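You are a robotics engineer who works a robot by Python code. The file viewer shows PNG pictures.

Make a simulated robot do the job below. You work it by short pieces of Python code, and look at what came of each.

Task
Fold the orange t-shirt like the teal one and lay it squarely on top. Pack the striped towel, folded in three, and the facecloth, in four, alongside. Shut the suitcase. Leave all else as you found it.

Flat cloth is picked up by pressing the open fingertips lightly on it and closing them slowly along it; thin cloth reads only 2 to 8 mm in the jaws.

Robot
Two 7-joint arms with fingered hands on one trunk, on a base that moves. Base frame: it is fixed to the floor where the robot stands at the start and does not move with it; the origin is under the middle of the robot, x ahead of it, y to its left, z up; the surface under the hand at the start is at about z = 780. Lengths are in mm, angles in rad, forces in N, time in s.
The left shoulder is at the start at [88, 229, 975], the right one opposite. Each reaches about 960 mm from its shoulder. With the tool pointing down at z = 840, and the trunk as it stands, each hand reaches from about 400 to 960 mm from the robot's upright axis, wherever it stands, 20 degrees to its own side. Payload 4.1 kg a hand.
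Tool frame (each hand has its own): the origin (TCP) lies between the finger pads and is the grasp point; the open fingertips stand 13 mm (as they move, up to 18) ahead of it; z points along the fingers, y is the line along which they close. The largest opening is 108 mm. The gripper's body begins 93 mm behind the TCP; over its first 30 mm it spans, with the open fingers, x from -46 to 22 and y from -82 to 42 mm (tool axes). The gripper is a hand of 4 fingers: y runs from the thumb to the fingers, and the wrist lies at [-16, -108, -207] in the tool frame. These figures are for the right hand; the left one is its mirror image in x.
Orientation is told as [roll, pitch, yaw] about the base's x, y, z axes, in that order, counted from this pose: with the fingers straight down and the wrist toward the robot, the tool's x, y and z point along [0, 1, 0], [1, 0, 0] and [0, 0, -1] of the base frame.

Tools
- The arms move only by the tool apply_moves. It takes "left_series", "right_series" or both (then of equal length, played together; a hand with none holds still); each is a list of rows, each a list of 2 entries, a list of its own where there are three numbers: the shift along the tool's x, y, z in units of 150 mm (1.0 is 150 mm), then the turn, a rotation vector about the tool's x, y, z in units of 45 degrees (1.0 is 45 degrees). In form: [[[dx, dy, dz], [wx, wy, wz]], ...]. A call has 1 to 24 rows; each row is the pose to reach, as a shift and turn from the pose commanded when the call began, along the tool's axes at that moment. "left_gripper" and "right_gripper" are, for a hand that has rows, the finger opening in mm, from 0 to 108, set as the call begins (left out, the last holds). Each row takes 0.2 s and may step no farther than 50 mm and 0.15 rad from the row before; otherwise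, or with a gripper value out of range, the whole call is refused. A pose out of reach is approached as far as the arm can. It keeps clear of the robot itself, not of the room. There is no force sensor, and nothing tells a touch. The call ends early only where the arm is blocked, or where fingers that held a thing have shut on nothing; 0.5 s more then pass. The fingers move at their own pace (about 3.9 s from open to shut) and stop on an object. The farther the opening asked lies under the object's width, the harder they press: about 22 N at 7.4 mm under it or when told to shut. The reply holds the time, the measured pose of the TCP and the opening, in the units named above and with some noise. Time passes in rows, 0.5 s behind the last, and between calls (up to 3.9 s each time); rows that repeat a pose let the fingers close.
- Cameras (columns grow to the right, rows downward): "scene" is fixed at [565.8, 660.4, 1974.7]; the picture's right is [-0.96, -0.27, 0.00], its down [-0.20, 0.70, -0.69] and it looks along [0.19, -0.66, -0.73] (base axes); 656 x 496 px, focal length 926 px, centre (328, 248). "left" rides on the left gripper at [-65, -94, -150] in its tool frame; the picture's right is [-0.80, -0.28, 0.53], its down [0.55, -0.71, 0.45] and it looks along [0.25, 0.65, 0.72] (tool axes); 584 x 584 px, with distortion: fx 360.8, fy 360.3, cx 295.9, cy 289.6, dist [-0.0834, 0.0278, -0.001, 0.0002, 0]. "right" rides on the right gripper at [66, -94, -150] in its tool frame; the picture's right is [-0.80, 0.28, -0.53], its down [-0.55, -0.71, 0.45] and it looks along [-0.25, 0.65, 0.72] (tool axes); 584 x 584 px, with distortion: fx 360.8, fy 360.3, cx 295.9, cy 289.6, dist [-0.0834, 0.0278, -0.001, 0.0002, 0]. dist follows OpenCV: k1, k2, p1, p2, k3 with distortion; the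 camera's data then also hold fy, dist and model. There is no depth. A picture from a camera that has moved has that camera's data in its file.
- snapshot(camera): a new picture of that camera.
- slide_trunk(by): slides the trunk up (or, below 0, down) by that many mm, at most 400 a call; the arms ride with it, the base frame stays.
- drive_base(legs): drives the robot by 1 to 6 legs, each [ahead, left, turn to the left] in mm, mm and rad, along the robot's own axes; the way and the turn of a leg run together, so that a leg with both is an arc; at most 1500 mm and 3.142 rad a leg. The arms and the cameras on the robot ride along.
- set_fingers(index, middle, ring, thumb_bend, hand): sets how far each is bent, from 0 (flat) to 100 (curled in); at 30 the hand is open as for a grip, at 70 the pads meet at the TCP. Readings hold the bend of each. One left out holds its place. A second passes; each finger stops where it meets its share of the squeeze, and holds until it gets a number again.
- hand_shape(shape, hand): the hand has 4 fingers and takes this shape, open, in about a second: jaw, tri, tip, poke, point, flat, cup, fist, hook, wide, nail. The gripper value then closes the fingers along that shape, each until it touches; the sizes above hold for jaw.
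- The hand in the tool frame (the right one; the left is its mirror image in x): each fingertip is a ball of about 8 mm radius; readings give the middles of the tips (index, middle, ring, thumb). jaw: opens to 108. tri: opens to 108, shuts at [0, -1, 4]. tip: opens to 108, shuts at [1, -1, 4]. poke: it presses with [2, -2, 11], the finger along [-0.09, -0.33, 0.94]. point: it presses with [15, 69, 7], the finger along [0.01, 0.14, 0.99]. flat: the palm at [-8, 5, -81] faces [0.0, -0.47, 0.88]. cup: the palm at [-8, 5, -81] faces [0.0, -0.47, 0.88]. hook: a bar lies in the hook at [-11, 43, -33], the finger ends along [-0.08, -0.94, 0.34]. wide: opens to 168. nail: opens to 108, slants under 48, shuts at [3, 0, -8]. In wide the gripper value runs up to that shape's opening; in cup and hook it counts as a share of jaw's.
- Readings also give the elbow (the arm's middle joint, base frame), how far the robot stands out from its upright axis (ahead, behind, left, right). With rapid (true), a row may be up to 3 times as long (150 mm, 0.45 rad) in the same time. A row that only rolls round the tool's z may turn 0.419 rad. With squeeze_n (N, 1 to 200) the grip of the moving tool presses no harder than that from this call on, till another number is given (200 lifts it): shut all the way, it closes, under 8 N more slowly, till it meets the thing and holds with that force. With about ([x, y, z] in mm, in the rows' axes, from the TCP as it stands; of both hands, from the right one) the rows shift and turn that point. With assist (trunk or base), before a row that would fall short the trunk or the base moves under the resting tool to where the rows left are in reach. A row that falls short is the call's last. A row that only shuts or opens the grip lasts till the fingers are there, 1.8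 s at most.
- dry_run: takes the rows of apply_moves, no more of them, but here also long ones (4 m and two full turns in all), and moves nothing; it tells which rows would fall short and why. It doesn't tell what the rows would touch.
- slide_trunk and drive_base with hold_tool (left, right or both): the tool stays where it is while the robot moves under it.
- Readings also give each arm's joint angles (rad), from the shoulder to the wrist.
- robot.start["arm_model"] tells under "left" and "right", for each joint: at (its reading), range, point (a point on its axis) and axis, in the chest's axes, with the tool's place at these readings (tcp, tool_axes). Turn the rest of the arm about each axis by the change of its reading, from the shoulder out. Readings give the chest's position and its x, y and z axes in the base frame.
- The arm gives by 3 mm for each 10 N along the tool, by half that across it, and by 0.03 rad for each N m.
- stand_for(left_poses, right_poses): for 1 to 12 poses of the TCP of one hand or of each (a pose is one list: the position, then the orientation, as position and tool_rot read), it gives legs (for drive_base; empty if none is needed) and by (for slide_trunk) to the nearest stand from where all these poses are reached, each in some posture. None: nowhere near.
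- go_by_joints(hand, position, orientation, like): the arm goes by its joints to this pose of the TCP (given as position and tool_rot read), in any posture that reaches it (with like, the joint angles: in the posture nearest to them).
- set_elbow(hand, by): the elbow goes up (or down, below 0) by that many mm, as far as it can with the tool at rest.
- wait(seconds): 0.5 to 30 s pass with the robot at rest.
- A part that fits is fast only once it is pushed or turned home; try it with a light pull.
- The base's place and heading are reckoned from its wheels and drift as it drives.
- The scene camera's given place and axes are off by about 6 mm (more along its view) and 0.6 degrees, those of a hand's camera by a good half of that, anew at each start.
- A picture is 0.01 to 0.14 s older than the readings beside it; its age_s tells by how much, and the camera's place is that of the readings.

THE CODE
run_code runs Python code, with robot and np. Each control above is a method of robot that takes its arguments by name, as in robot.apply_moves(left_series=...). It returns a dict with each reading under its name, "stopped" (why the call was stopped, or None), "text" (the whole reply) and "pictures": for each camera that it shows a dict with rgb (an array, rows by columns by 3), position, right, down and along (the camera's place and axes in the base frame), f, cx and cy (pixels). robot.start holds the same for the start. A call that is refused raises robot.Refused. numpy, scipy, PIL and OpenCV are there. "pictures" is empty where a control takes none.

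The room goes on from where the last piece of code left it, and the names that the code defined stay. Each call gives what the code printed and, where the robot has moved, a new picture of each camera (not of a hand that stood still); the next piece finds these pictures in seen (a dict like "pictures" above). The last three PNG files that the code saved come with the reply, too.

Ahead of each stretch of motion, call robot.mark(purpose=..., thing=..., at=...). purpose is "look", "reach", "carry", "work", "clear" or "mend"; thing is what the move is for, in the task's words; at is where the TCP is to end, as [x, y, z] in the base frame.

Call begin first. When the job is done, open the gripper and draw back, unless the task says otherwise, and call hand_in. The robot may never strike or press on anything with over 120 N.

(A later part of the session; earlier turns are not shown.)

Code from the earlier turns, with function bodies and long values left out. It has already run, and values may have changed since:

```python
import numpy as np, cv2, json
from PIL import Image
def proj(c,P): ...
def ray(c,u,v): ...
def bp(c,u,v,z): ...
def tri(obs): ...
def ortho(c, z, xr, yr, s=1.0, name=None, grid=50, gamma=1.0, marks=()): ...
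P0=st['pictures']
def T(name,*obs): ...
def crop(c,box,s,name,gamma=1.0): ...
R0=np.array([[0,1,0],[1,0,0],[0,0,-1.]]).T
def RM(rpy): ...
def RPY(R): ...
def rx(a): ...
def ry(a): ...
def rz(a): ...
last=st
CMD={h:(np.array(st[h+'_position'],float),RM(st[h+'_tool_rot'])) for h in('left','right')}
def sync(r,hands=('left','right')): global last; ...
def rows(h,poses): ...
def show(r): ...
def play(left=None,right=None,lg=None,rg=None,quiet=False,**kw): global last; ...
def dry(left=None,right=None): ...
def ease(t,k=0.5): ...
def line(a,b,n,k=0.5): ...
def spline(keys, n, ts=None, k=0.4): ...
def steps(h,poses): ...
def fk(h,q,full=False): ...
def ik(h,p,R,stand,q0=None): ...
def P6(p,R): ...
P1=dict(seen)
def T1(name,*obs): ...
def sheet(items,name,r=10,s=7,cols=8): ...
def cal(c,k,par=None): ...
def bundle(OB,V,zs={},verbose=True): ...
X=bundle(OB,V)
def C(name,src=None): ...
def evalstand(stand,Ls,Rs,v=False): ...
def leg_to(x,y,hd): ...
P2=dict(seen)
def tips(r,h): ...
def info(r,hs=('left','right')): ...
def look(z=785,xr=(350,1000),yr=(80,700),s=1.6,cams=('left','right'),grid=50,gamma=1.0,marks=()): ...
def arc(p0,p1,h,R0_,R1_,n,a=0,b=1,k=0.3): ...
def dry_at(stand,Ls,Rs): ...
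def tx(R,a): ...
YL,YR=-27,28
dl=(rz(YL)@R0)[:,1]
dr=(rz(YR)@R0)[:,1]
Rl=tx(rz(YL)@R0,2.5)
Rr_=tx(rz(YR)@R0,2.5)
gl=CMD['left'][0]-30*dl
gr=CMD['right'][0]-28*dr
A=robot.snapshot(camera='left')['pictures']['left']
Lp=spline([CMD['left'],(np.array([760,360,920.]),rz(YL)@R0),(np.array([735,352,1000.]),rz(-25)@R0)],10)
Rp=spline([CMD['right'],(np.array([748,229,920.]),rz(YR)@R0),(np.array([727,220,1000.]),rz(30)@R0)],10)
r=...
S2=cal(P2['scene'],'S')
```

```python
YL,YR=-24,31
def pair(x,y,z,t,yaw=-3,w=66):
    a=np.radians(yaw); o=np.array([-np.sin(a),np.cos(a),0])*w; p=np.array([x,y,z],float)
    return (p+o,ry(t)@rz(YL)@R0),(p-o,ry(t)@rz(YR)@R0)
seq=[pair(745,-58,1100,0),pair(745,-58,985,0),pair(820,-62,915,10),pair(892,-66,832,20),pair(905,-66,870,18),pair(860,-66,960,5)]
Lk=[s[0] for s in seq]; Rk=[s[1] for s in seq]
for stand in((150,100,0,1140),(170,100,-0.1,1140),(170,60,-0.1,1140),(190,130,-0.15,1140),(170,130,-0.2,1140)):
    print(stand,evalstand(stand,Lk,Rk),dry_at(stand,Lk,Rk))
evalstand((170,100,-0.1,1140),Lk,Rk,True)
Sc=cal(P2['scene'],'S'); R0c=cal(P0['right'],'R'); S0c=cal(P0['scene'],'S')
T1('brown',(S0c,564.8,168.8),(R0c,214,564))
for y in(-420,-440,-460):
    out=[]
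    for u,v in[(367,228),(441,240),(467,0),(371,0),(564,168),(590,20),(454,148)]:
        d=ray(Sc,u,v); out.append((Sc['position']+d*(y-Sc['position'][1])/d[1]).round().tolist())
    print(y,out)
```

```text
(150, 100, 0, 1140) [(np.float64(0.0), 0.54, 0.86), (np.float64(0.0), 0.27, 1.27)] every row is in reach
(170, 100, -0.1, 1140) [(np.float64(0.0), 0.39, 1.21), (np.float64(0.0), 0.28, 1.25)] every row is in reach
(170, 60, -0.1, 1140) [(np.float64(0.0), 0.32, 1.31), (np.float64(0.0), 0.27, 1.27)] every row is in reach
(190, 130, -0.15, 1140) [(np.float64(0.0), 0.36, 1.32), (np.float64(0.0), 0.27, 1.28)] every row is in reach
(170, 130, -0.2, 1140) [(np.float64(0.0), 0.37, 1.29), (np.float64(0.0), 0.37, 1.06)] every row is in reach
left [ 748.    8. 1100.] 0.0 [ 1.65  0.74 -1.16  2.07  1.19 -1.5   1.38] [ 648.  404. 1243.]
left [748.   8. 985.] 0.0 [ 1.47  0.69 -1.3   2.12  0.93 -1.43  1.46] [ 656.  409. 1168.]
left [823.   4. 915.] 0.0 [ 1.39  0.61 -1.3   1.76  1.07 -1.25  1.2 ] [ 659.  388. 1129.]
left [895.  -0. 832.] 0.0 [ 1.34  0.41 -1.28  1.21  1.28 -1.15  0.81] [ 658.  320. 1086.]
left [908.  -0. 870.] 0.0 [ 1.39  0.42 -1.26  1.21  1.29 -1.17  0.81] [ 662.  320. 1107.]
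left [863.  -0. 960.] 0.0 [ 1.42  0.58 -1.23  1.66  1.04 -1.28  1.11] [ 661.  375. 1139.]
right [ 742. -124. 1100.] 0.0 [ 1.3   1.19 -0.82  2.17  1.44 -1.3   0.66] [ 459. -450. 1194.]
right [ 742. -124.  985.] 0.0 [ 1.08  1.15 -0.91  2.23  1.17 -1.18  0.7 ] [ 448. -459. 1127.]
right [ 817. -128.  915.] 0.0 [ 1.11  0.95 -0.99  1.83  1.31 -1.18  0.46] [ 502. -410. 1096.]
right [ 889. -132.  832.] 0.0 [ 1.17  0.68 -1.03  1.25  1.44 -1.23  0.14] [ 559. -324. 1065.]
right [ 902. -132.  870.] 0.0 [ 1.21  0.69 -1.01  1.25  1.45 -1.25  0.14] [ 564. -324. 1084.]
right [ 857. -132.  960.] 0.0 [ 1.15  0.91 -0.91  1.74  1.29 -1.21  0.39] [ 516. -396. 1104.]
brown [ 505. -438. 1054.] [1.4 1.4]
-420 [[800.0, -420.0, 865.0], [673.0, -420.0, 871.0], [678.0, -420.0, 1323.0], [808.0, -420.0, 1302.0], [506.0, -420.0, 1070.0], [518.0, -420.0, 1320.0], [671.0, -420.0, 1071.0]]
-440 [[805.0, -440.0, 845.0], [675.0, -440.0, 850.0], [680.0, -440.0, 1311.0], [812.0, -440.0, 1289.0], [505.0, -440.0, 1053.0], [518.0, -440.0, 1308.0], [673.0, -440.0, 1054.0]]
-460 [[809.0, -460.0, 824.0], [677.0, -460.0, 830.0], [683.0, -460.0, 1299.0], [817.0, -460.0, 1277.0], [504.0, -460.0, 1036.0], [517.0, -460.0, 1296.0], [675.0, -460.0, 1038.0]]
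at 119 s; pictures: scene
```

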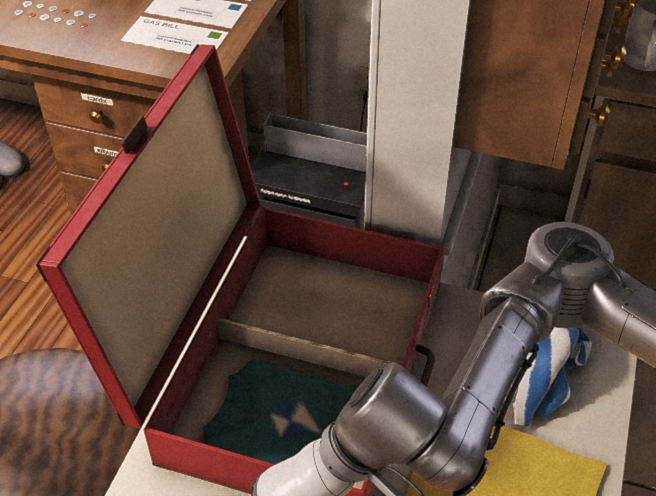

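```python
for stand in((180,200,-0.2,1140),(180,230,-0.15,1140),(190,250,-0.25,1140)):
    print(stand,dry_at(stand,Lk,Rk)); print(evalstand(stand,Lk,Rk,True))
```

```text
(180, 200, -0.2, 1140) every row is in reach
left [ 748.    8. 1100.] 0.0 [ 1.69  0.61 -1.19  1.96  1.17 -1.56  1.48] [ 688.  403. 1246.]
left [748.   8. 985.] 0.0 [ 1.53  0.57 -1.32  2.01  0.94 -1.49  1.57] [ 697.  407. 1174.]
left [823.   4. 915.] 0.0 [ 1.43  0.51 -1.33  1.66  1.05 -1.28  1.31] [ 696.  398. 1132.]
left [895.  -0. 832.] 0.0 [ 1.37  0.33 -1.29  1.12  1.25 -1.15  0.91] [ 683.  339. 1087.]
left [908.  -0. 870.] 0.0 [ 1.42  0.35 -1.27  1.12  1.26 -1.18  0.9 ] [ 687.  339. 1108.]
left [863.  -0. 960.] 0.0 [ 1.46  0.5  -1.26  1.57  1.02 -1.31  1.22] [ 696.  387. 1144.]
right [ 742. -124. 1100.] 0.0 [ 1.24  1.22 -0.76  2.05  1.55 -1.28  0.39] [ 399. -385. 1185.]
right [ 742. -124.  985.] 0.0 [ 1.03  1.19 -0.83  2.12  1.33 -1.13  0.41] [ 385. -392. 1125.]
right [ 817. -128.  915.] 0.0 [ 1.11  0.95 -0.94  1.7   1.41 -1.2   0.21] [ 459. -340. 1094.]
right [ 889. -132.  832.] 0.0 [ 1.2   0.62 -0.99  1.05  1.5  -1.27 -0.12] [ 539. -242. 1070.]
right [ 902. -132.  870.] 0.0 [ 1.25  0.63 -0.97  1.04  1.51 -1.29 -0.12] [ 544. -241. 1089.]
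right [ 857. -132.  960.] 0.0 [ 1.15  0.9  -0.86  1.6   1.39 -1.22  0.14] [ 478. -326. 1103.]
[(np.float64(0.0), 0.45, 1.12), (np.float64(0.0), 0.4, 1.04)]
(180, 230, -0.15, 1140) every row is in reach
left [ 748.    8. 1100.] 0.0 [ 1.73  0.47 -1.2   1.83  1.16 -1.54  1.45] [ 674.  404. 1247.]
left [748.   8. 985.] 0.0 [ 1.57  0.43 -1.34  1.88  0.95 -1.46  1.54] [ 684.  408. 1176.]
left [823.   4. 915.] 0.0 [ 1.48  0.37 -1.33  1.52  1.07 -1.26  1.27] [ 682.  395. 1133.]
left [895.  -0. 832.] 0.0 [ 1.43  0.13 -1.28  0.87  1.29 -1.14  0.81] [ 657.  319. 1089.]
left [908.  -0. 870.] 0.0 [ 1.48  0.15 -1.27  0.88  1.29 -1.16  0.8 ] [ 660.  319. 1111.]
left [863.  -0. 960.] 0.0 [ 1.5   0.34 -1.26  1.42  1.02 -1.3   1.17] [ 680.  382. 1142.]
right [ 742. -124. 1100.] 0.0 [ 1.15  1.33 -0.68  2.04  1.6  -1.27  0.32] [ 385. -365. 1186.]
right [ 742. -124.  985.] 0.0 [ 0.93  1.3  -0.75  2.12  1.39 -1.09  0.34] [ 370. -372. 1132.]
right [ 817. -128.  915.] 0.0 [ 1.03  1.05 -0.87  1.71  1.45 -1.2   0.15] [ 452. -324. 1095.]
right [ 889. -132.  832.] 0.0 [ 1.15  0.72 -0.95  1.07  1.51 -1.29 -0.15] [ 537. -230. 1069.]
right [ 902. -132.  870.] 0.0 [ 1.2   0.73 -0.93  1.07  1.52 -1.31 -0.15] [ 542. -229. 1087.]
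right [ 857. -132.  960.] 0.0 [ 1.09  1.   -0.81  1.61  1.43 -1.22  0.09] [ 472. -310. 1104.]
[(np.float64(0.0), 0.47, 0.87), (np.float64(0.0), 0.4, 1.07)]
(190, 250, -0.25, 1140) every row is in reach
left [ 748.    8. 1100.] 0.0 [ 1.71  0.54 -1.2   1.89  1.16 -1.58  1.52] [ 704.  402. 1247.]
left [748.   8. 985.] 0.0 [ 1.55  0.5  -1.34  1.94  0.94 -1.51  1.61] [ 714.  404. 1177.]
left [823.   4. 915.] 0.0 [ 1.45  0.46 -1.33  1.61  1.05 -1.3   1.36] [ 713.  401. 1133.]
left [895.  -0. 832.] 0.0 [ 1.38  0.29 -1.3   1.06  1.24 -1.15  0.96] [ 695.  347. 1088.]
left [908.  -0. 870.] 0.0 [ 1.43  0.3  -1.28  1.07  1.25 -1.18  0.95] [ 699.  347. 1109.]
left [863.  -0. 960.] 0.0 [ 1.49  0.45 -1.27  1.52  1.02 -1.33  1.26] [ 712.  392. 1147.]
right [ 742. -124. 1100.] 0.0 [ 1.21  1.22 -0.72  1.98  1.6  -1.29  0.26] [ 377. -347. 1179.]
right [ 742. -124.  985.] 0.0 [ 1.01  1.19 -0.79  2.05  1.41 -1.13  0.26] [ 361. -353. 1122.]
right [ 817. -128.  915.] 0.0 [ 1.1   0.94 -0.9   1.62  1.46 -1.22  0.08] [ 444. -301. 1092.]
right [ 889. -132.  832.] 0.0 [ 1.22  0.58 -0.97  0.91  1.52 -1.31 -0.26] [ 537. -195. 1074.]
right [ 902. -132.  870.] 0.0 [ 1.27  0.59 -0.95  0.91  1.53 -1.32 -0.26] [ 541. -194. 1094.]
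right [ 857. -132.  960.] 0.0 [ 1.16  0.88 -0.83  1.52  1.43 -1.24  0.02] [ 465. -286. 1101.]
[(np.float64(0.0), 0.42, 1.06), (np.float64(0.0), 0.46, 0.91)]
at 119 s; pictures: scene
```

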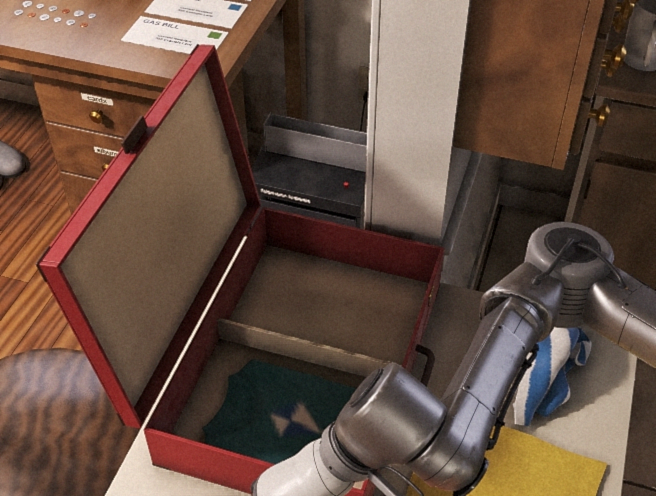

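```python
def to_now(stand,pose):
    x0,y0,h0=last['robot x, y, heading']; x,y,hd=stand[:3]; Q=rz(np.degrees(h0-hd)); p,R=pose
    return (Q@(np.array(p,float)-[x,y,0])+[x0,y0,0],Q@R)
stand=(180,220,-0.2)
a,b=pair(745,-58,1100,0); a,b=to_now(stand,a),to_now(stand,b)
Lp=spline([CMD['left'],(CMD['left'][0]+[-15,-40,70],rz(-22)@R0),a],12)
Rp=spline([CMD['right'],(CMD['right'][0]+[-10,-40,70],rz(33)@R0),b],12)
r=dry(Lp,Rp)
if 'short' not in r['text']:
    robot.mark(purpose='carry',thing='orange t-shirt',at=[748,8,1100])
    r=play(Lp,Rp)
    r=robot.drive_base(legs=[leg_to(*stand)]); sync(r); show(r); print(r['text'][:200])
```

```text
every row is in reach
left fingertips at the last pose, as now bent (base frame): [[673.0, 182.0, 1095.0], [679.0, 198.0, 1094.0], [678.0, 220.0, 1100.0], [659.0, 196.0, 1096.0]]
right fingertips at the last pose, as now bent (base frame): [[687.0, 74.0, 1095.0], [701.0, 56.0, 1095.0], [709.0, 43.0, 1100.0], [684.0, 58.0, 1097.0]]
t 122.1 stopped: None base [72.8, 288.0, 0.001] chest [76.4, 288.2, 1142.1]
  left [672.5, 192.2, 1100.2] [0.005, 0.005, -0.215] w 0.0 err [ 0.3 -1.5  0.2] elbow [534.1, 569.0, 1250.0] q [1.72, 0.56, -1.19, 1.92, 1.17, -1.57, 1.5]
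  right [691.4, 61.6, 1099.6] [-0.002, 0.002, 0.738] w 0.0 err [-0.3 -1.5 -0.4] elbow [389.0, -252.0, 1198.0] q [1.25, 1.29, -0.78, 2.05, 1.59, -1.24, 0.35]
t 124.2 stopped: None base [178.1, 224.3, -0.198] chest [184.4, 221.5, 1142.1]
  left [749.0, 8.4, 1100.6] [0.003, 0.003, -0.415] w 0.0 err [0. 0. 0.] elbow [689.0, 404.0, 1250.0] q [1.72, 0.56, -1.19, 1.92, 1.17, -1.57, 1.5]
  right [741.5, -123.0, 1100.1] [-0.002, 0.004, 0.538] w 0.0 err [0. 0. 0.] elbow [383.0, -371.0, 1198.0] q [1.25, 1.29, -0.78, 2.05, 1.59, -1.24, 0.35]
t: 124.2
left_position: [749.0, 8.4, 1100.6]
left_tool_rot: [0.003, 0.003, -0.415]
left_width: 0.0
left_shape: jaw
left_bend: [69.0, 69.0, 72.0, 69.0]
left_fingertips: [[-10.7, 3.3, 4.9], [6.8, 4.3, 6
at 124 s; pictures: scene, right, left
```

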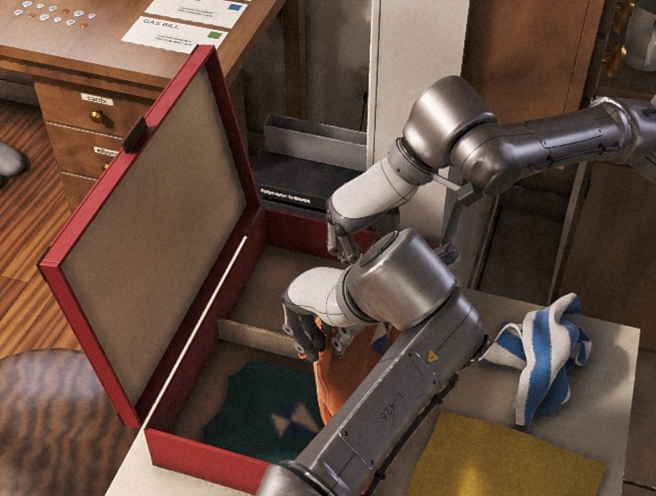

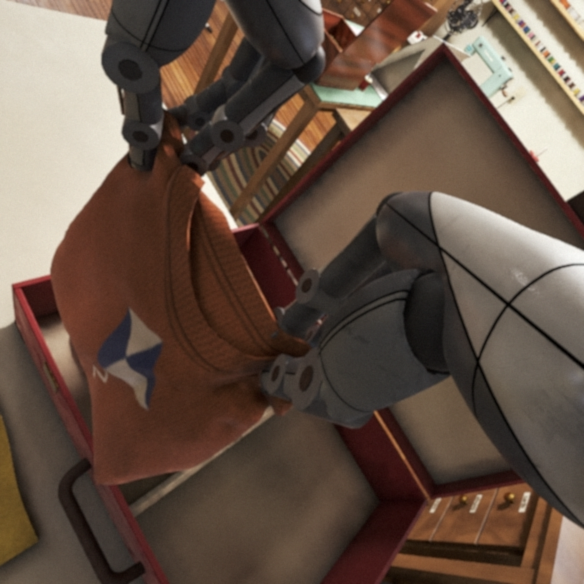

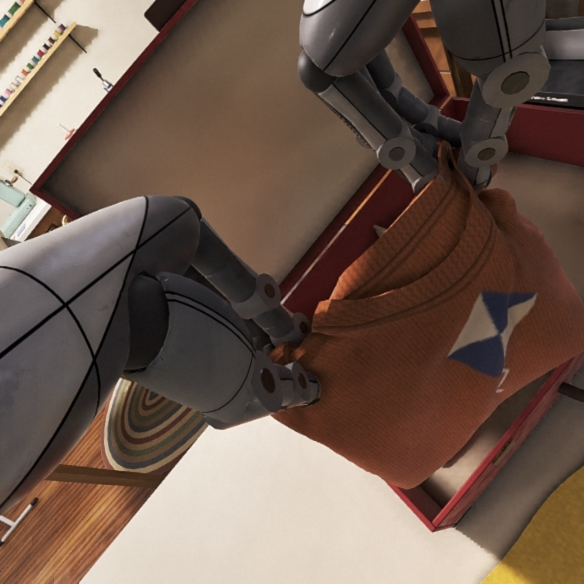

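```python
P12=dict(seen); cl,cr=C('left'),C('right')
T1('case FL top',(cl,434,532),(cr,13,286))
T1('lid L',(cl,30,192),(cr,443,42))
T1('bundle BL',(cl,408,487),(cr,52,272))
T1('kite tail',(cl,498,392),(cr,95,368))
print('ref',X['lidL'],X['cBL'],X['cFLb'])
print('FL top from start', tri([(cal(P0['left'],'L'),488.5,361.5),(cal(P1['left'],'L'),368,275)]))
for z in(900,920,940): print(bp(cr,99,483,z).round(),bp(cl,408,487,z).round())
sheet([('FL L',cl,proj(cl,[683,69,880])),('FL R',cr,proj(cr,[683,69,880])),('lidL L',cl,proj(cl,X['lidL'])),('lidL R',cr,proj(cr,X['lidL'])),('BL R',cr,proj(cr,X['cBL'])),('div',cl,proj(cl,X['div'])),('FL L0',cal(P0['left'],'L'),proj(cal(P0['left'],'L'),[683,69,880])),('FL S',Sc,proj(Sc,[683,69,880]))],'c1.png',r=15,s=5,cols=4)
```

```text
case FL top [686.  70. 863.] [0.2 0.2]
lid L [1062.   56. 1189.] [1.1 1.1]
bundle BL [711.  47. 918.] [2. 2.]
kite tail [695. -56. 954.] [0. 0.]
ref [1059.02250755   56.53810008 1193.69476083] [1001.0638793    56.04619982  878.21348171] [682.87655777  69.62416241 785.44289169]
FL top from start (array([696.0073995 ,  63.21703822, 803.09488243]), [np.float64(12.397371333515487), np.float64(12.397371333515292)])
[ 668. -131.  900.] [717.  51. 900.]
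[ 666. -130.  920.] [713.  47. 920.]
[ 663. -129.  940.] [708.  43. 940.]
at 124 s; pictures: c1.png
```

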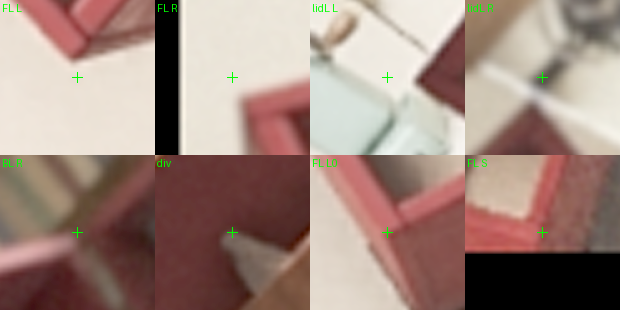

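```python
seq=[pair(768,-68,1065,0,6),pair(768,-68,1005,0,7),pair(792,-68,972,5,5),pair(842,-68,926,12,1),pair(880,-68,876,18,-2),pair(893,-68,842,20,-3)]
Lp=spline([CMD['left']]+[s[0] for s in seq],22); Rp=spline([CMD['right']]+[s[1] for s in seq],22)
print(steps('left',Lp),steps('right',Rp))
r=dry(Lp,Rp)
if 'short' not in r['text']:
    robot.mark(purpose='carry',thing='orange t-shirt',at=seq[-1][0][0].round().tolist())
    r=play(Lp,Rp); info(r)
    P13=look(820,(660,1000),(-220,90),3,grid=20,gamma=0.7,cams=('left','right','scene'))
```

```text
(np.float64(19.0), 0.036) (np.float64(18.0), 0.038)
every row is in reach
left fingertips at the last pose, as now bent (base frame): [[894.0, -13.0, 837.0], [901.0, 2.0, 833.0], [907.0, 23.0, 838.0], [884.0, 4.0, 842.0]]
right fingertips at the last pose, as now bent (base frame): [[887.0, -121.0, 838.0], [896.0, -143.0, 835.0], [903.0, -157.0, 837.0], [882.0, -137.0, 842.0]]
t 130.8 stopped: None base [178.1, 224.4, -0.196] chest [186.1, 221.3, 1141.7]
  left [896.5, -2.5, 841.3] [-0.147, 0.316, -0.442] w 0.0 err [ 0.  -0.4 -0.7] elbow [684.0, 343.0, 1099.0] q [1.41, 0.29, -1.31, 1.09, 1.27, -1.15, 0.94]
  right [890.7, -133.7, 841.4] [0.187, 0.293, 0.569] w 0.0 err [ 1.2  0.2 -0.6] elbow [534.0, -238.0, 1086.0] q [1.22, 0.69, -1.03, 1.08, 1.56, -1.26, -0.13]
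left tips [[892.9, -14.0, 839.3], [900.7, 2.0, 833.3], [906.6, 22.5, 837.2], [882.8, 3.0, 841.9]] bend [70.0, 69.0, 72.0, 69.0]
right tips [[888.3, -121.9, 837.1], [895.9, -143.7, 834.6], [903.6, -157.2, 836.6], [882.4, -137.7, 841.2]] bend [68.0, 71.0, 72.0, 69.0]
at 132 s; pictures: scene, right, left, o1.png, o2.png, o3.png
```

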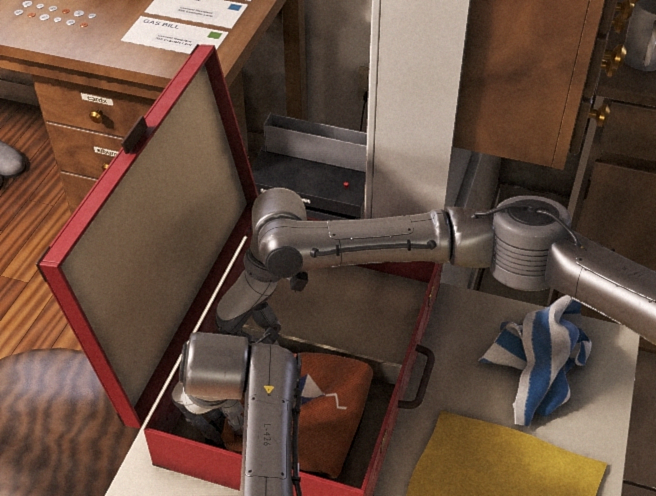

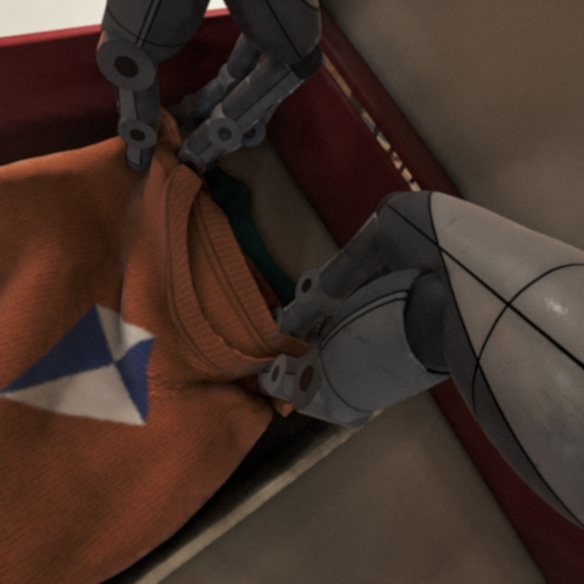

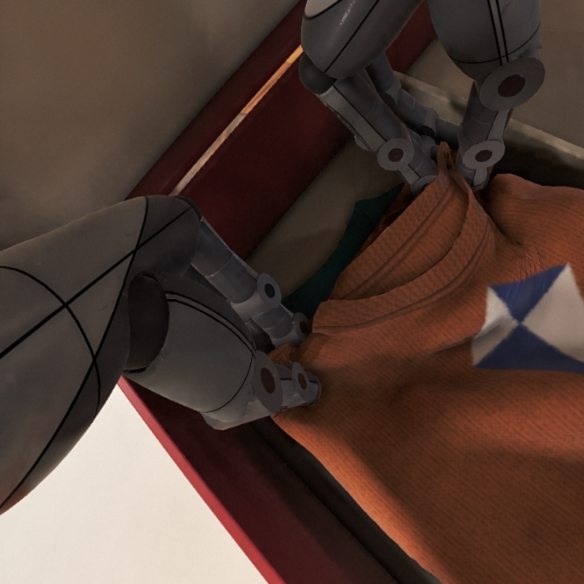

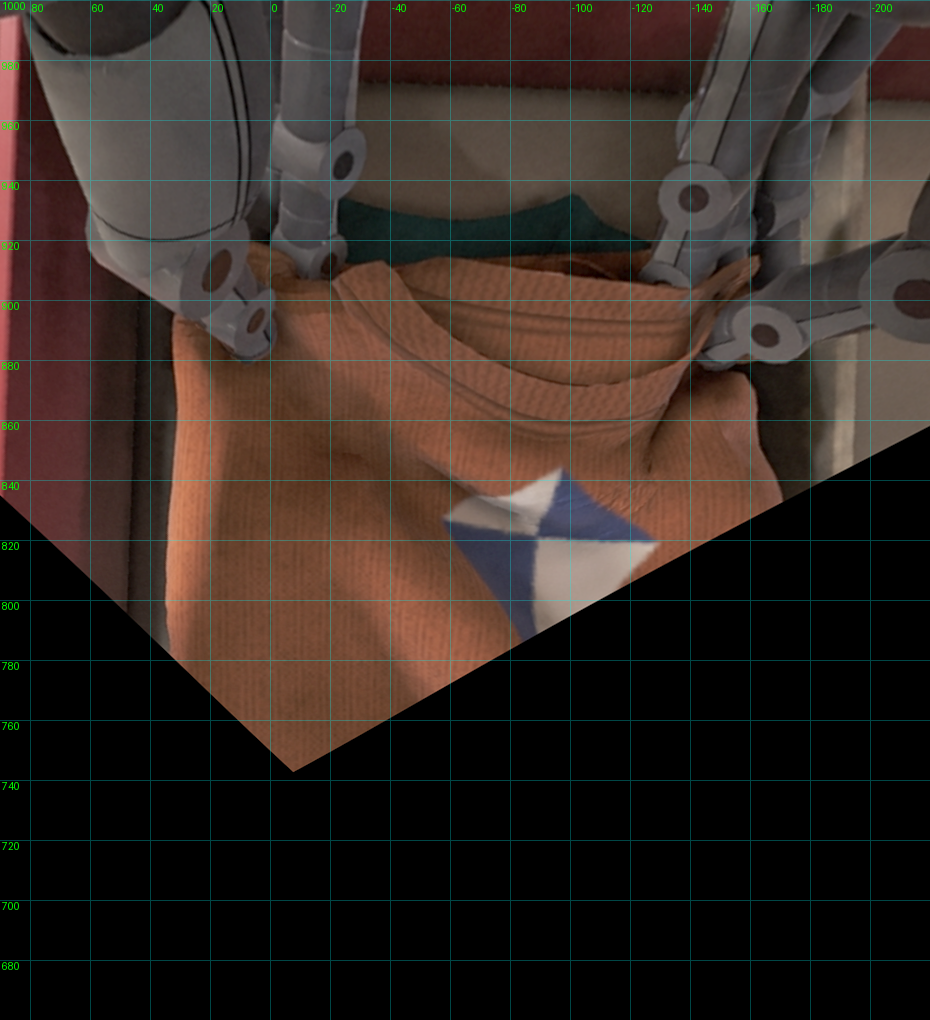

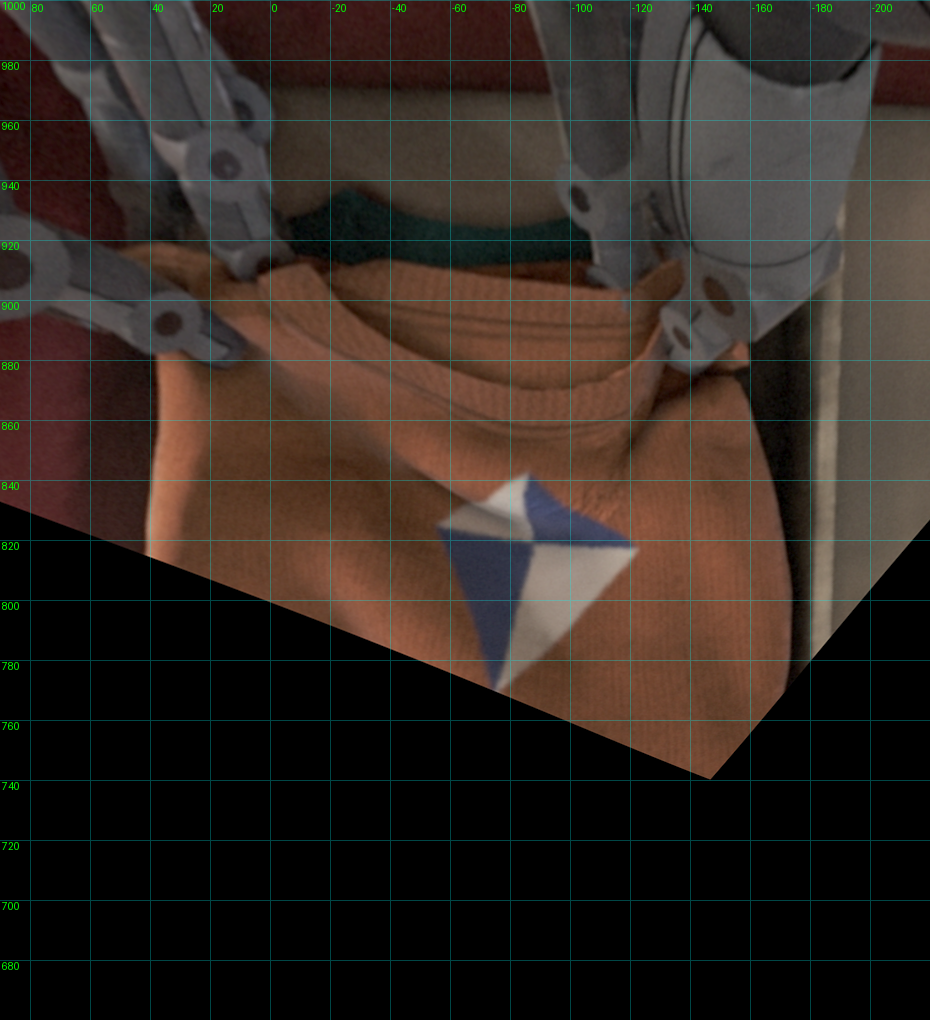

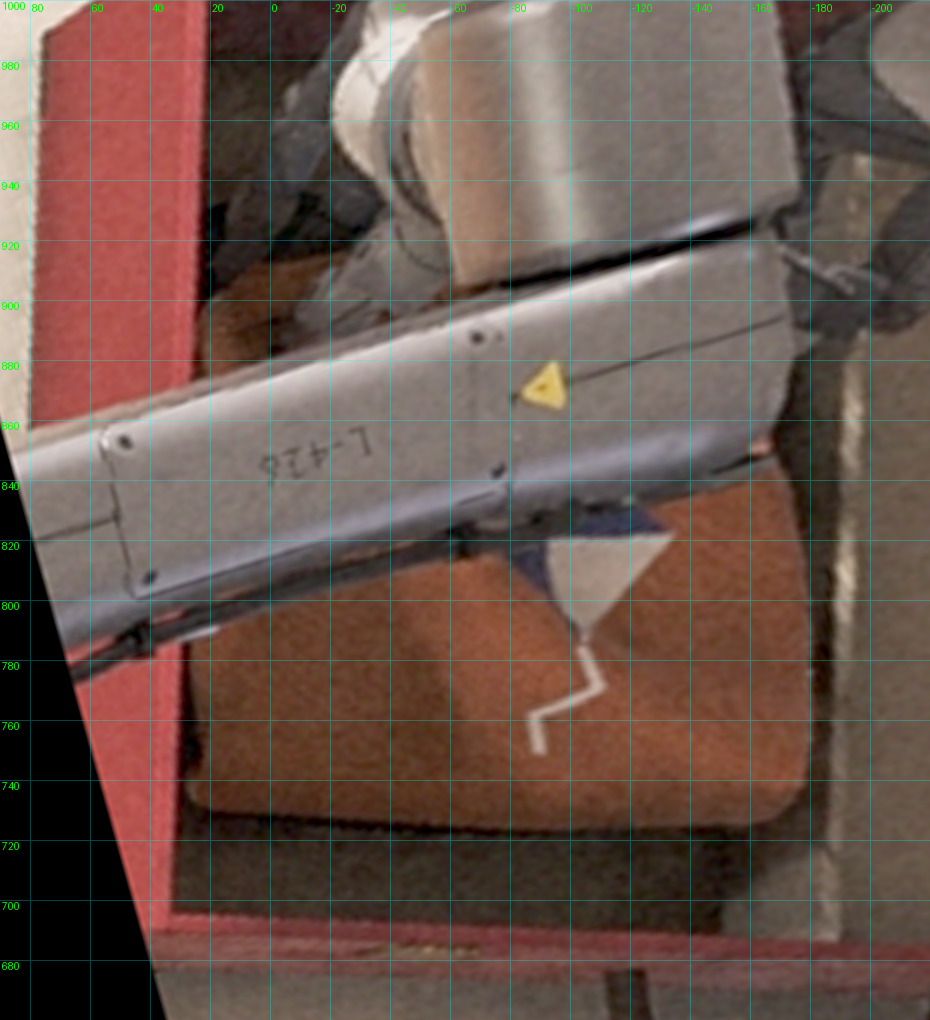

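```python
a,b=pair(898,-62,828,20,-3)
r=play(line(CMD['left'],a,3),line(CMD['right'],b,3),quiet=True)
robot.mark(purpose='clear',thing='orange t-shirt',at=[820,40,1000])
r=play([CMD['left']]*4,[CMD['right']]*4,lg=26,rg=26,quiet=True)
pl,pr=CMD['left'][0],CMD['right'][0]
Lp=spline([CMD['left'],(pl+[14,0,32],ry(18)@rz(YL)@R0),(pl+[8,2,80],ry(12)@rz(YL)@R0),(np.array([800,60,1010.]),ry(5)@rz(YL)@R0)],12)
Rp=spline([CMD['right'],(pr+[14,0,32],ry(18)@rz(YR)@R0),(pr+[8,0,80],ry(12)@rz(YR)@R0),(np.array([790,-110,1010.]),ry(5)@rz(YR)@R0)],12)
r=dry(Lp,Rp)
if 'short' not in r['text']:
    r=play(Lp,Rp)
    P14=look(820,(660,1000),(-220,90),3,grid=20,gamma=0.7,cams=('left','right','scene'))
```

```text
every row is in reach
left fingertips at the last pose, as now bent (base frame): [[816.0, 44.0, 1004.0], [821.0, 62.0, 1005.0], [826.0, 78.0, 1006.0], [786.0, 67.0, 1009.0]]
right fingertips at the last pose, as now bent (base frame): [[803.0, -91.0, 1005.0], [813.0, -107.0, 1004.0], [822.0, -122.0, 1007.0], [773.0, -121.0, 1008.0]]
t 142.7 stopped: None base [178.1, 224.4, -0.196] chest [185.1, 221.6, 1140.4]
  left [799.5, 61.0, 1011.0] [-0.037, 0.08, -0.424] w 24.1 err [-0.5  1.   1. ] elbow [697.0, 463.0, 1194.0] q [1.55, 0.66, -1.26, 1.92, 1.1, -1.41, 1.4]
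  right [790.6, -109.3, 1010.8] [0.044, 0.073, 0.541] w 25.2 err [0.6 0.7 0.8] elbow [430.0, -348.0, 1152.0] q [1.2, 1.12, -0.89, 1.9, 1.49, -1.21, 0.31]
at 143 s; pictures: scene, right, left, o1.png, o2.png, o3.png
```

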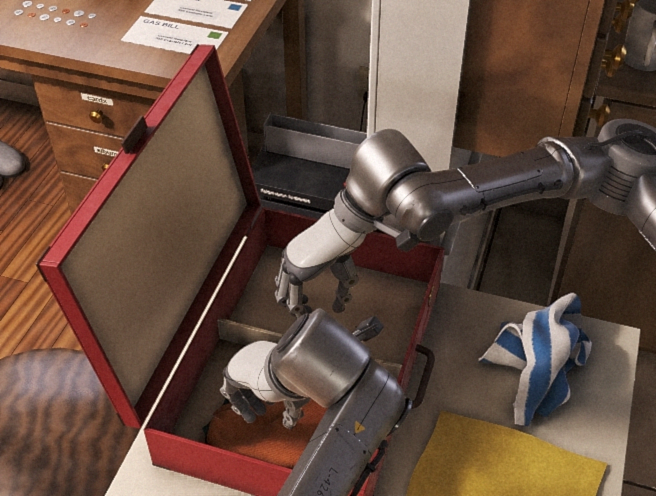

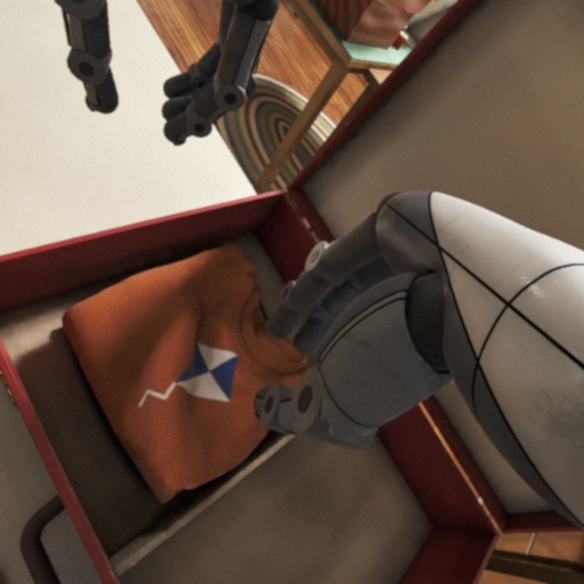

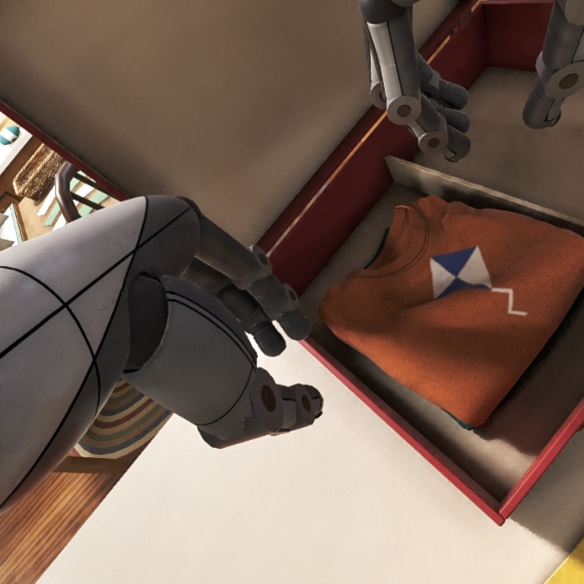

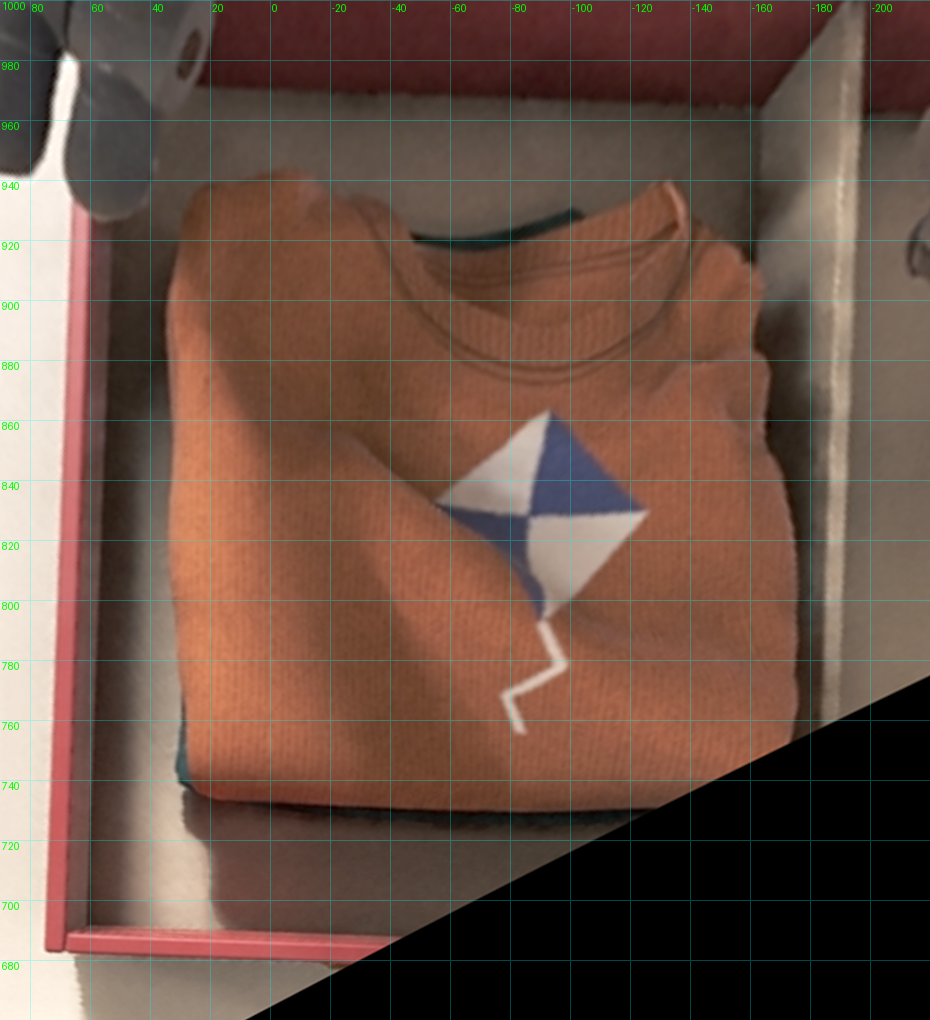

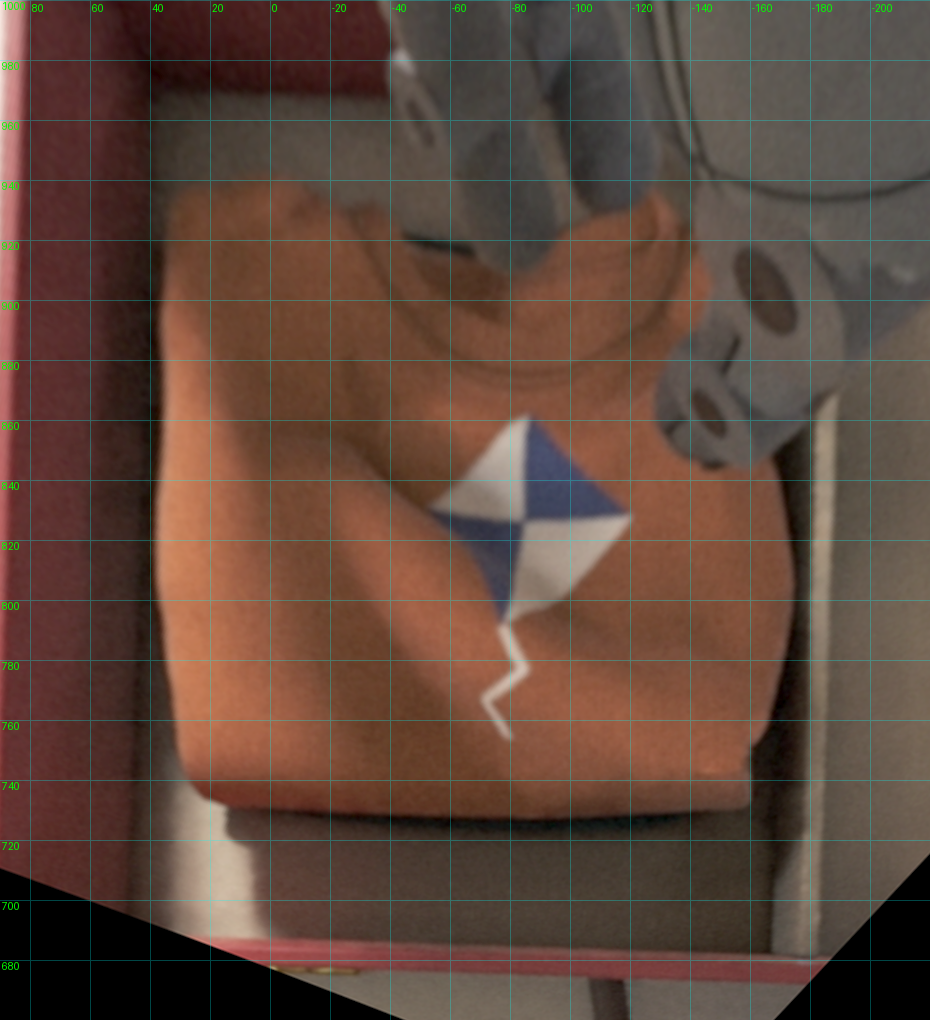

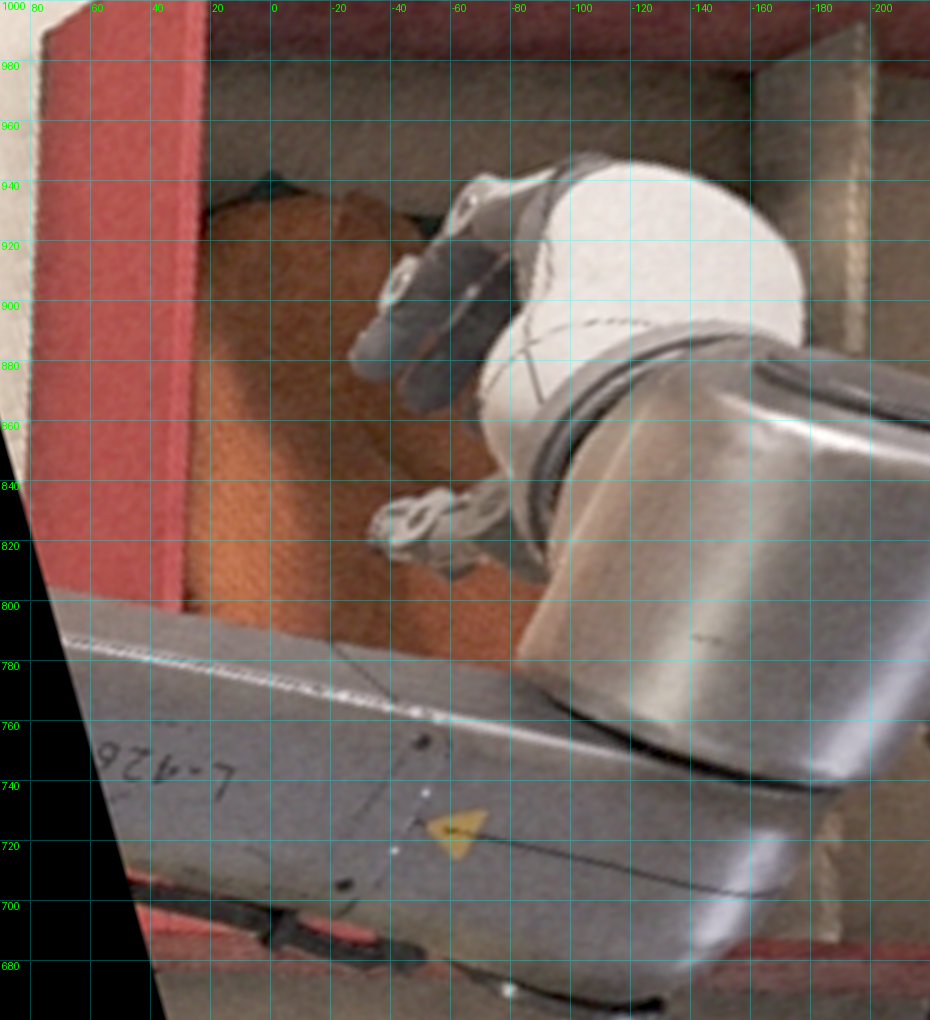

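```python
from scipy.ndimage import gaussian_filter,uniform_filter
import matplotlib; matplotlib.use('Agg'); import matplotlib.pyplot as plt
def sweep(cams,zs,xr,yr,s=1.0,win=9,hp=6):
    best=None; sc=[]
    for z in zs:
        ims=[]
        for c in cams:
            g=ortho(c,z,xr,yr,s).astype(float); g=np.log(g.mean(2)+5); g=gaussian_filter(g,1.0); g=g-gaussian_filter(g,hp*s); ims.append(g)
        t=0;n=0
        for i in range(len(ims)):
            for j in range(i):
                a,b=ims[i],ims[j]; w=win*s/2
                t=t+gaussian_filter(a*b,w)/np.sqrt(gaussian_filter(a*a,w)*gaussian_filter(b*b,w)+1e-12); n+=1
        sc.append(t/n)
    sc=np.array(sc); return np.array(zs)[sc.argmax(0)],sc.max(0)
Z,Q=sweep([cal(P14['left'],'L'),cal(P14['right'],'R')],np.arange(790,880,2),(700,960),(-190,60),1.0,win=20,hp=10)
fig,ax=plt.subplots(1,2,figsize=(12,6)); m=ax[0].imshow(np.where(Q>0.6,Z,np.nan),extent=(60,-190,700,960),cmap='jet'); plt.colorbar(m); ax[1].imshow(Q,extent=(60,-190,700,960)); plt.savefig('c1.png'); plt.close()
```

```text
Traceback (most recent call last):
  File "code53", line 3, in <module>
    import matplotlib; matplotlib.use('Agg'); import matplotlib.pyplot as plt
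    ^^^^^^^^^^^^^^^^^
ModuleNotFoundError: No module named 'matplotlib'
at 143 s; pictures: none, as the robot has not moved
```

```python
def sweep(cams,zs,xr,yr,s=1.0,win=9,hp=6):
    sc=[]
    for z in zs:
        ims=[]
        for c in cams:
            g=ortho(c,z,xr,yr,s).astype(float); g=np.log(g.mean(2)+5); g=gaussian_filter(g,1.0); g=g-gaussian_filter(g,hp*s); ims.append(g)
        t=0;n=0
        for i in range(len(ims)):
            for j in range(i):
                a,b=ims[i],ims[j]; w=win*s/2
                t=t+gaussian_filter(a*b,w)/np.sqrt(gaussian_filter(a*a,w)*gaussian_filter(b*b,w)+1e-12); n+=1
        sc.append(t/n)
    sc=np.array(sc); return np.array(zs)[sc.argmax(0)],sc.max(0)
def table(Z,Q,xr,yr,step=15,th=0.6):
    print('     '+' '.join(f'{yr[1]-j:4d}' for j in range(0,Z.shape[1],step)))
    for i in range(0,Z.shape[0],step):
        print(f'{xr[1]-i:4d} '+' '.join(f'{int(Z[i,j]):4d}' if Q[i,j]>th else '   .' for j in range(0,Z.shape[1],step)))
xr,yr=(715,950),(-180,45)
Z,Q=sweep([cal(P14['left'],'L'),cal(P14['right'],'R')],np.arange(790,880,2),xr,yr,1.0,win=16,hp=10)
table(Z,Q,xr,yr)
```

```text
45   30   15    0  -15  -30  -45  -60  -75  -90 -105 -120 -135 -150 -165
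 950  864    .  848  848  848  840  812    .    .    .    .    .    .    .    .
 935  872  870  850  850  850  846  824  818    .    .    .    .    .    .    .
 920  824    .    .  870  878  866  828  828    .    .  798    .    .    .    .
 905  826  826  826  830  834  830  830  828    .    .  816  824  826    .    .
 890  826  826  824  820  828  832  832  832  830  826  824  826  826    .    .
 875  826  826  826  824  826  832  834  834  834  830  826  828    .    .    .
 860  826  826  828  830  828  830  830  828  834  834  834    .    .    .  790
 845  814  828  830  834  836  834  834  824  832  832  836    .    .    .  792
 830  814  828  830  834  838  836  834  828  826  826  822  826    .  824  824
 815  812  826  832  836  838  838  836  834  828  826  826  826  828  824  824
 800  808  808  836  832  834  836  834  838  838  836  828  826  832  826  824
 785  804  806  838  830  830  832  832  832  848  846  836  832  836  830  830
 770  800  802  838  810  828  828  826  834  836  848  848  828  840  836  834
 755  798    .  790  810  828  826  824  834  834  834  846  840  810  790    .
 740    .    .  790  794  832  832  838  790  790  790  790  826  800    .    .
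 725  790  790  790  790  824  798  790  790  790  790  790    .    .    .    .
at 143 s; pictures: none, as the robot has not moved
```

```python
acc=np.mean([robot.snapshot(camera='scene')['pictures']['scene']['rgb'].astype(float) for _ in range(6)],0)
Sx=dict(P14['scene']); Sx['rgb']=acc.astype(np.uint8)
crop(Sx,(465,280,615,440),6.5,'c1.png',0.75)
crop(P1['left'],(325,45,425,155),9,'c2.png',0.75)
crop(P0['right'],(0,415,110,584),6,'c3.png',0.75)
```

```text
at 143 s; pictures: c1.png, c2.png, c3.png
```

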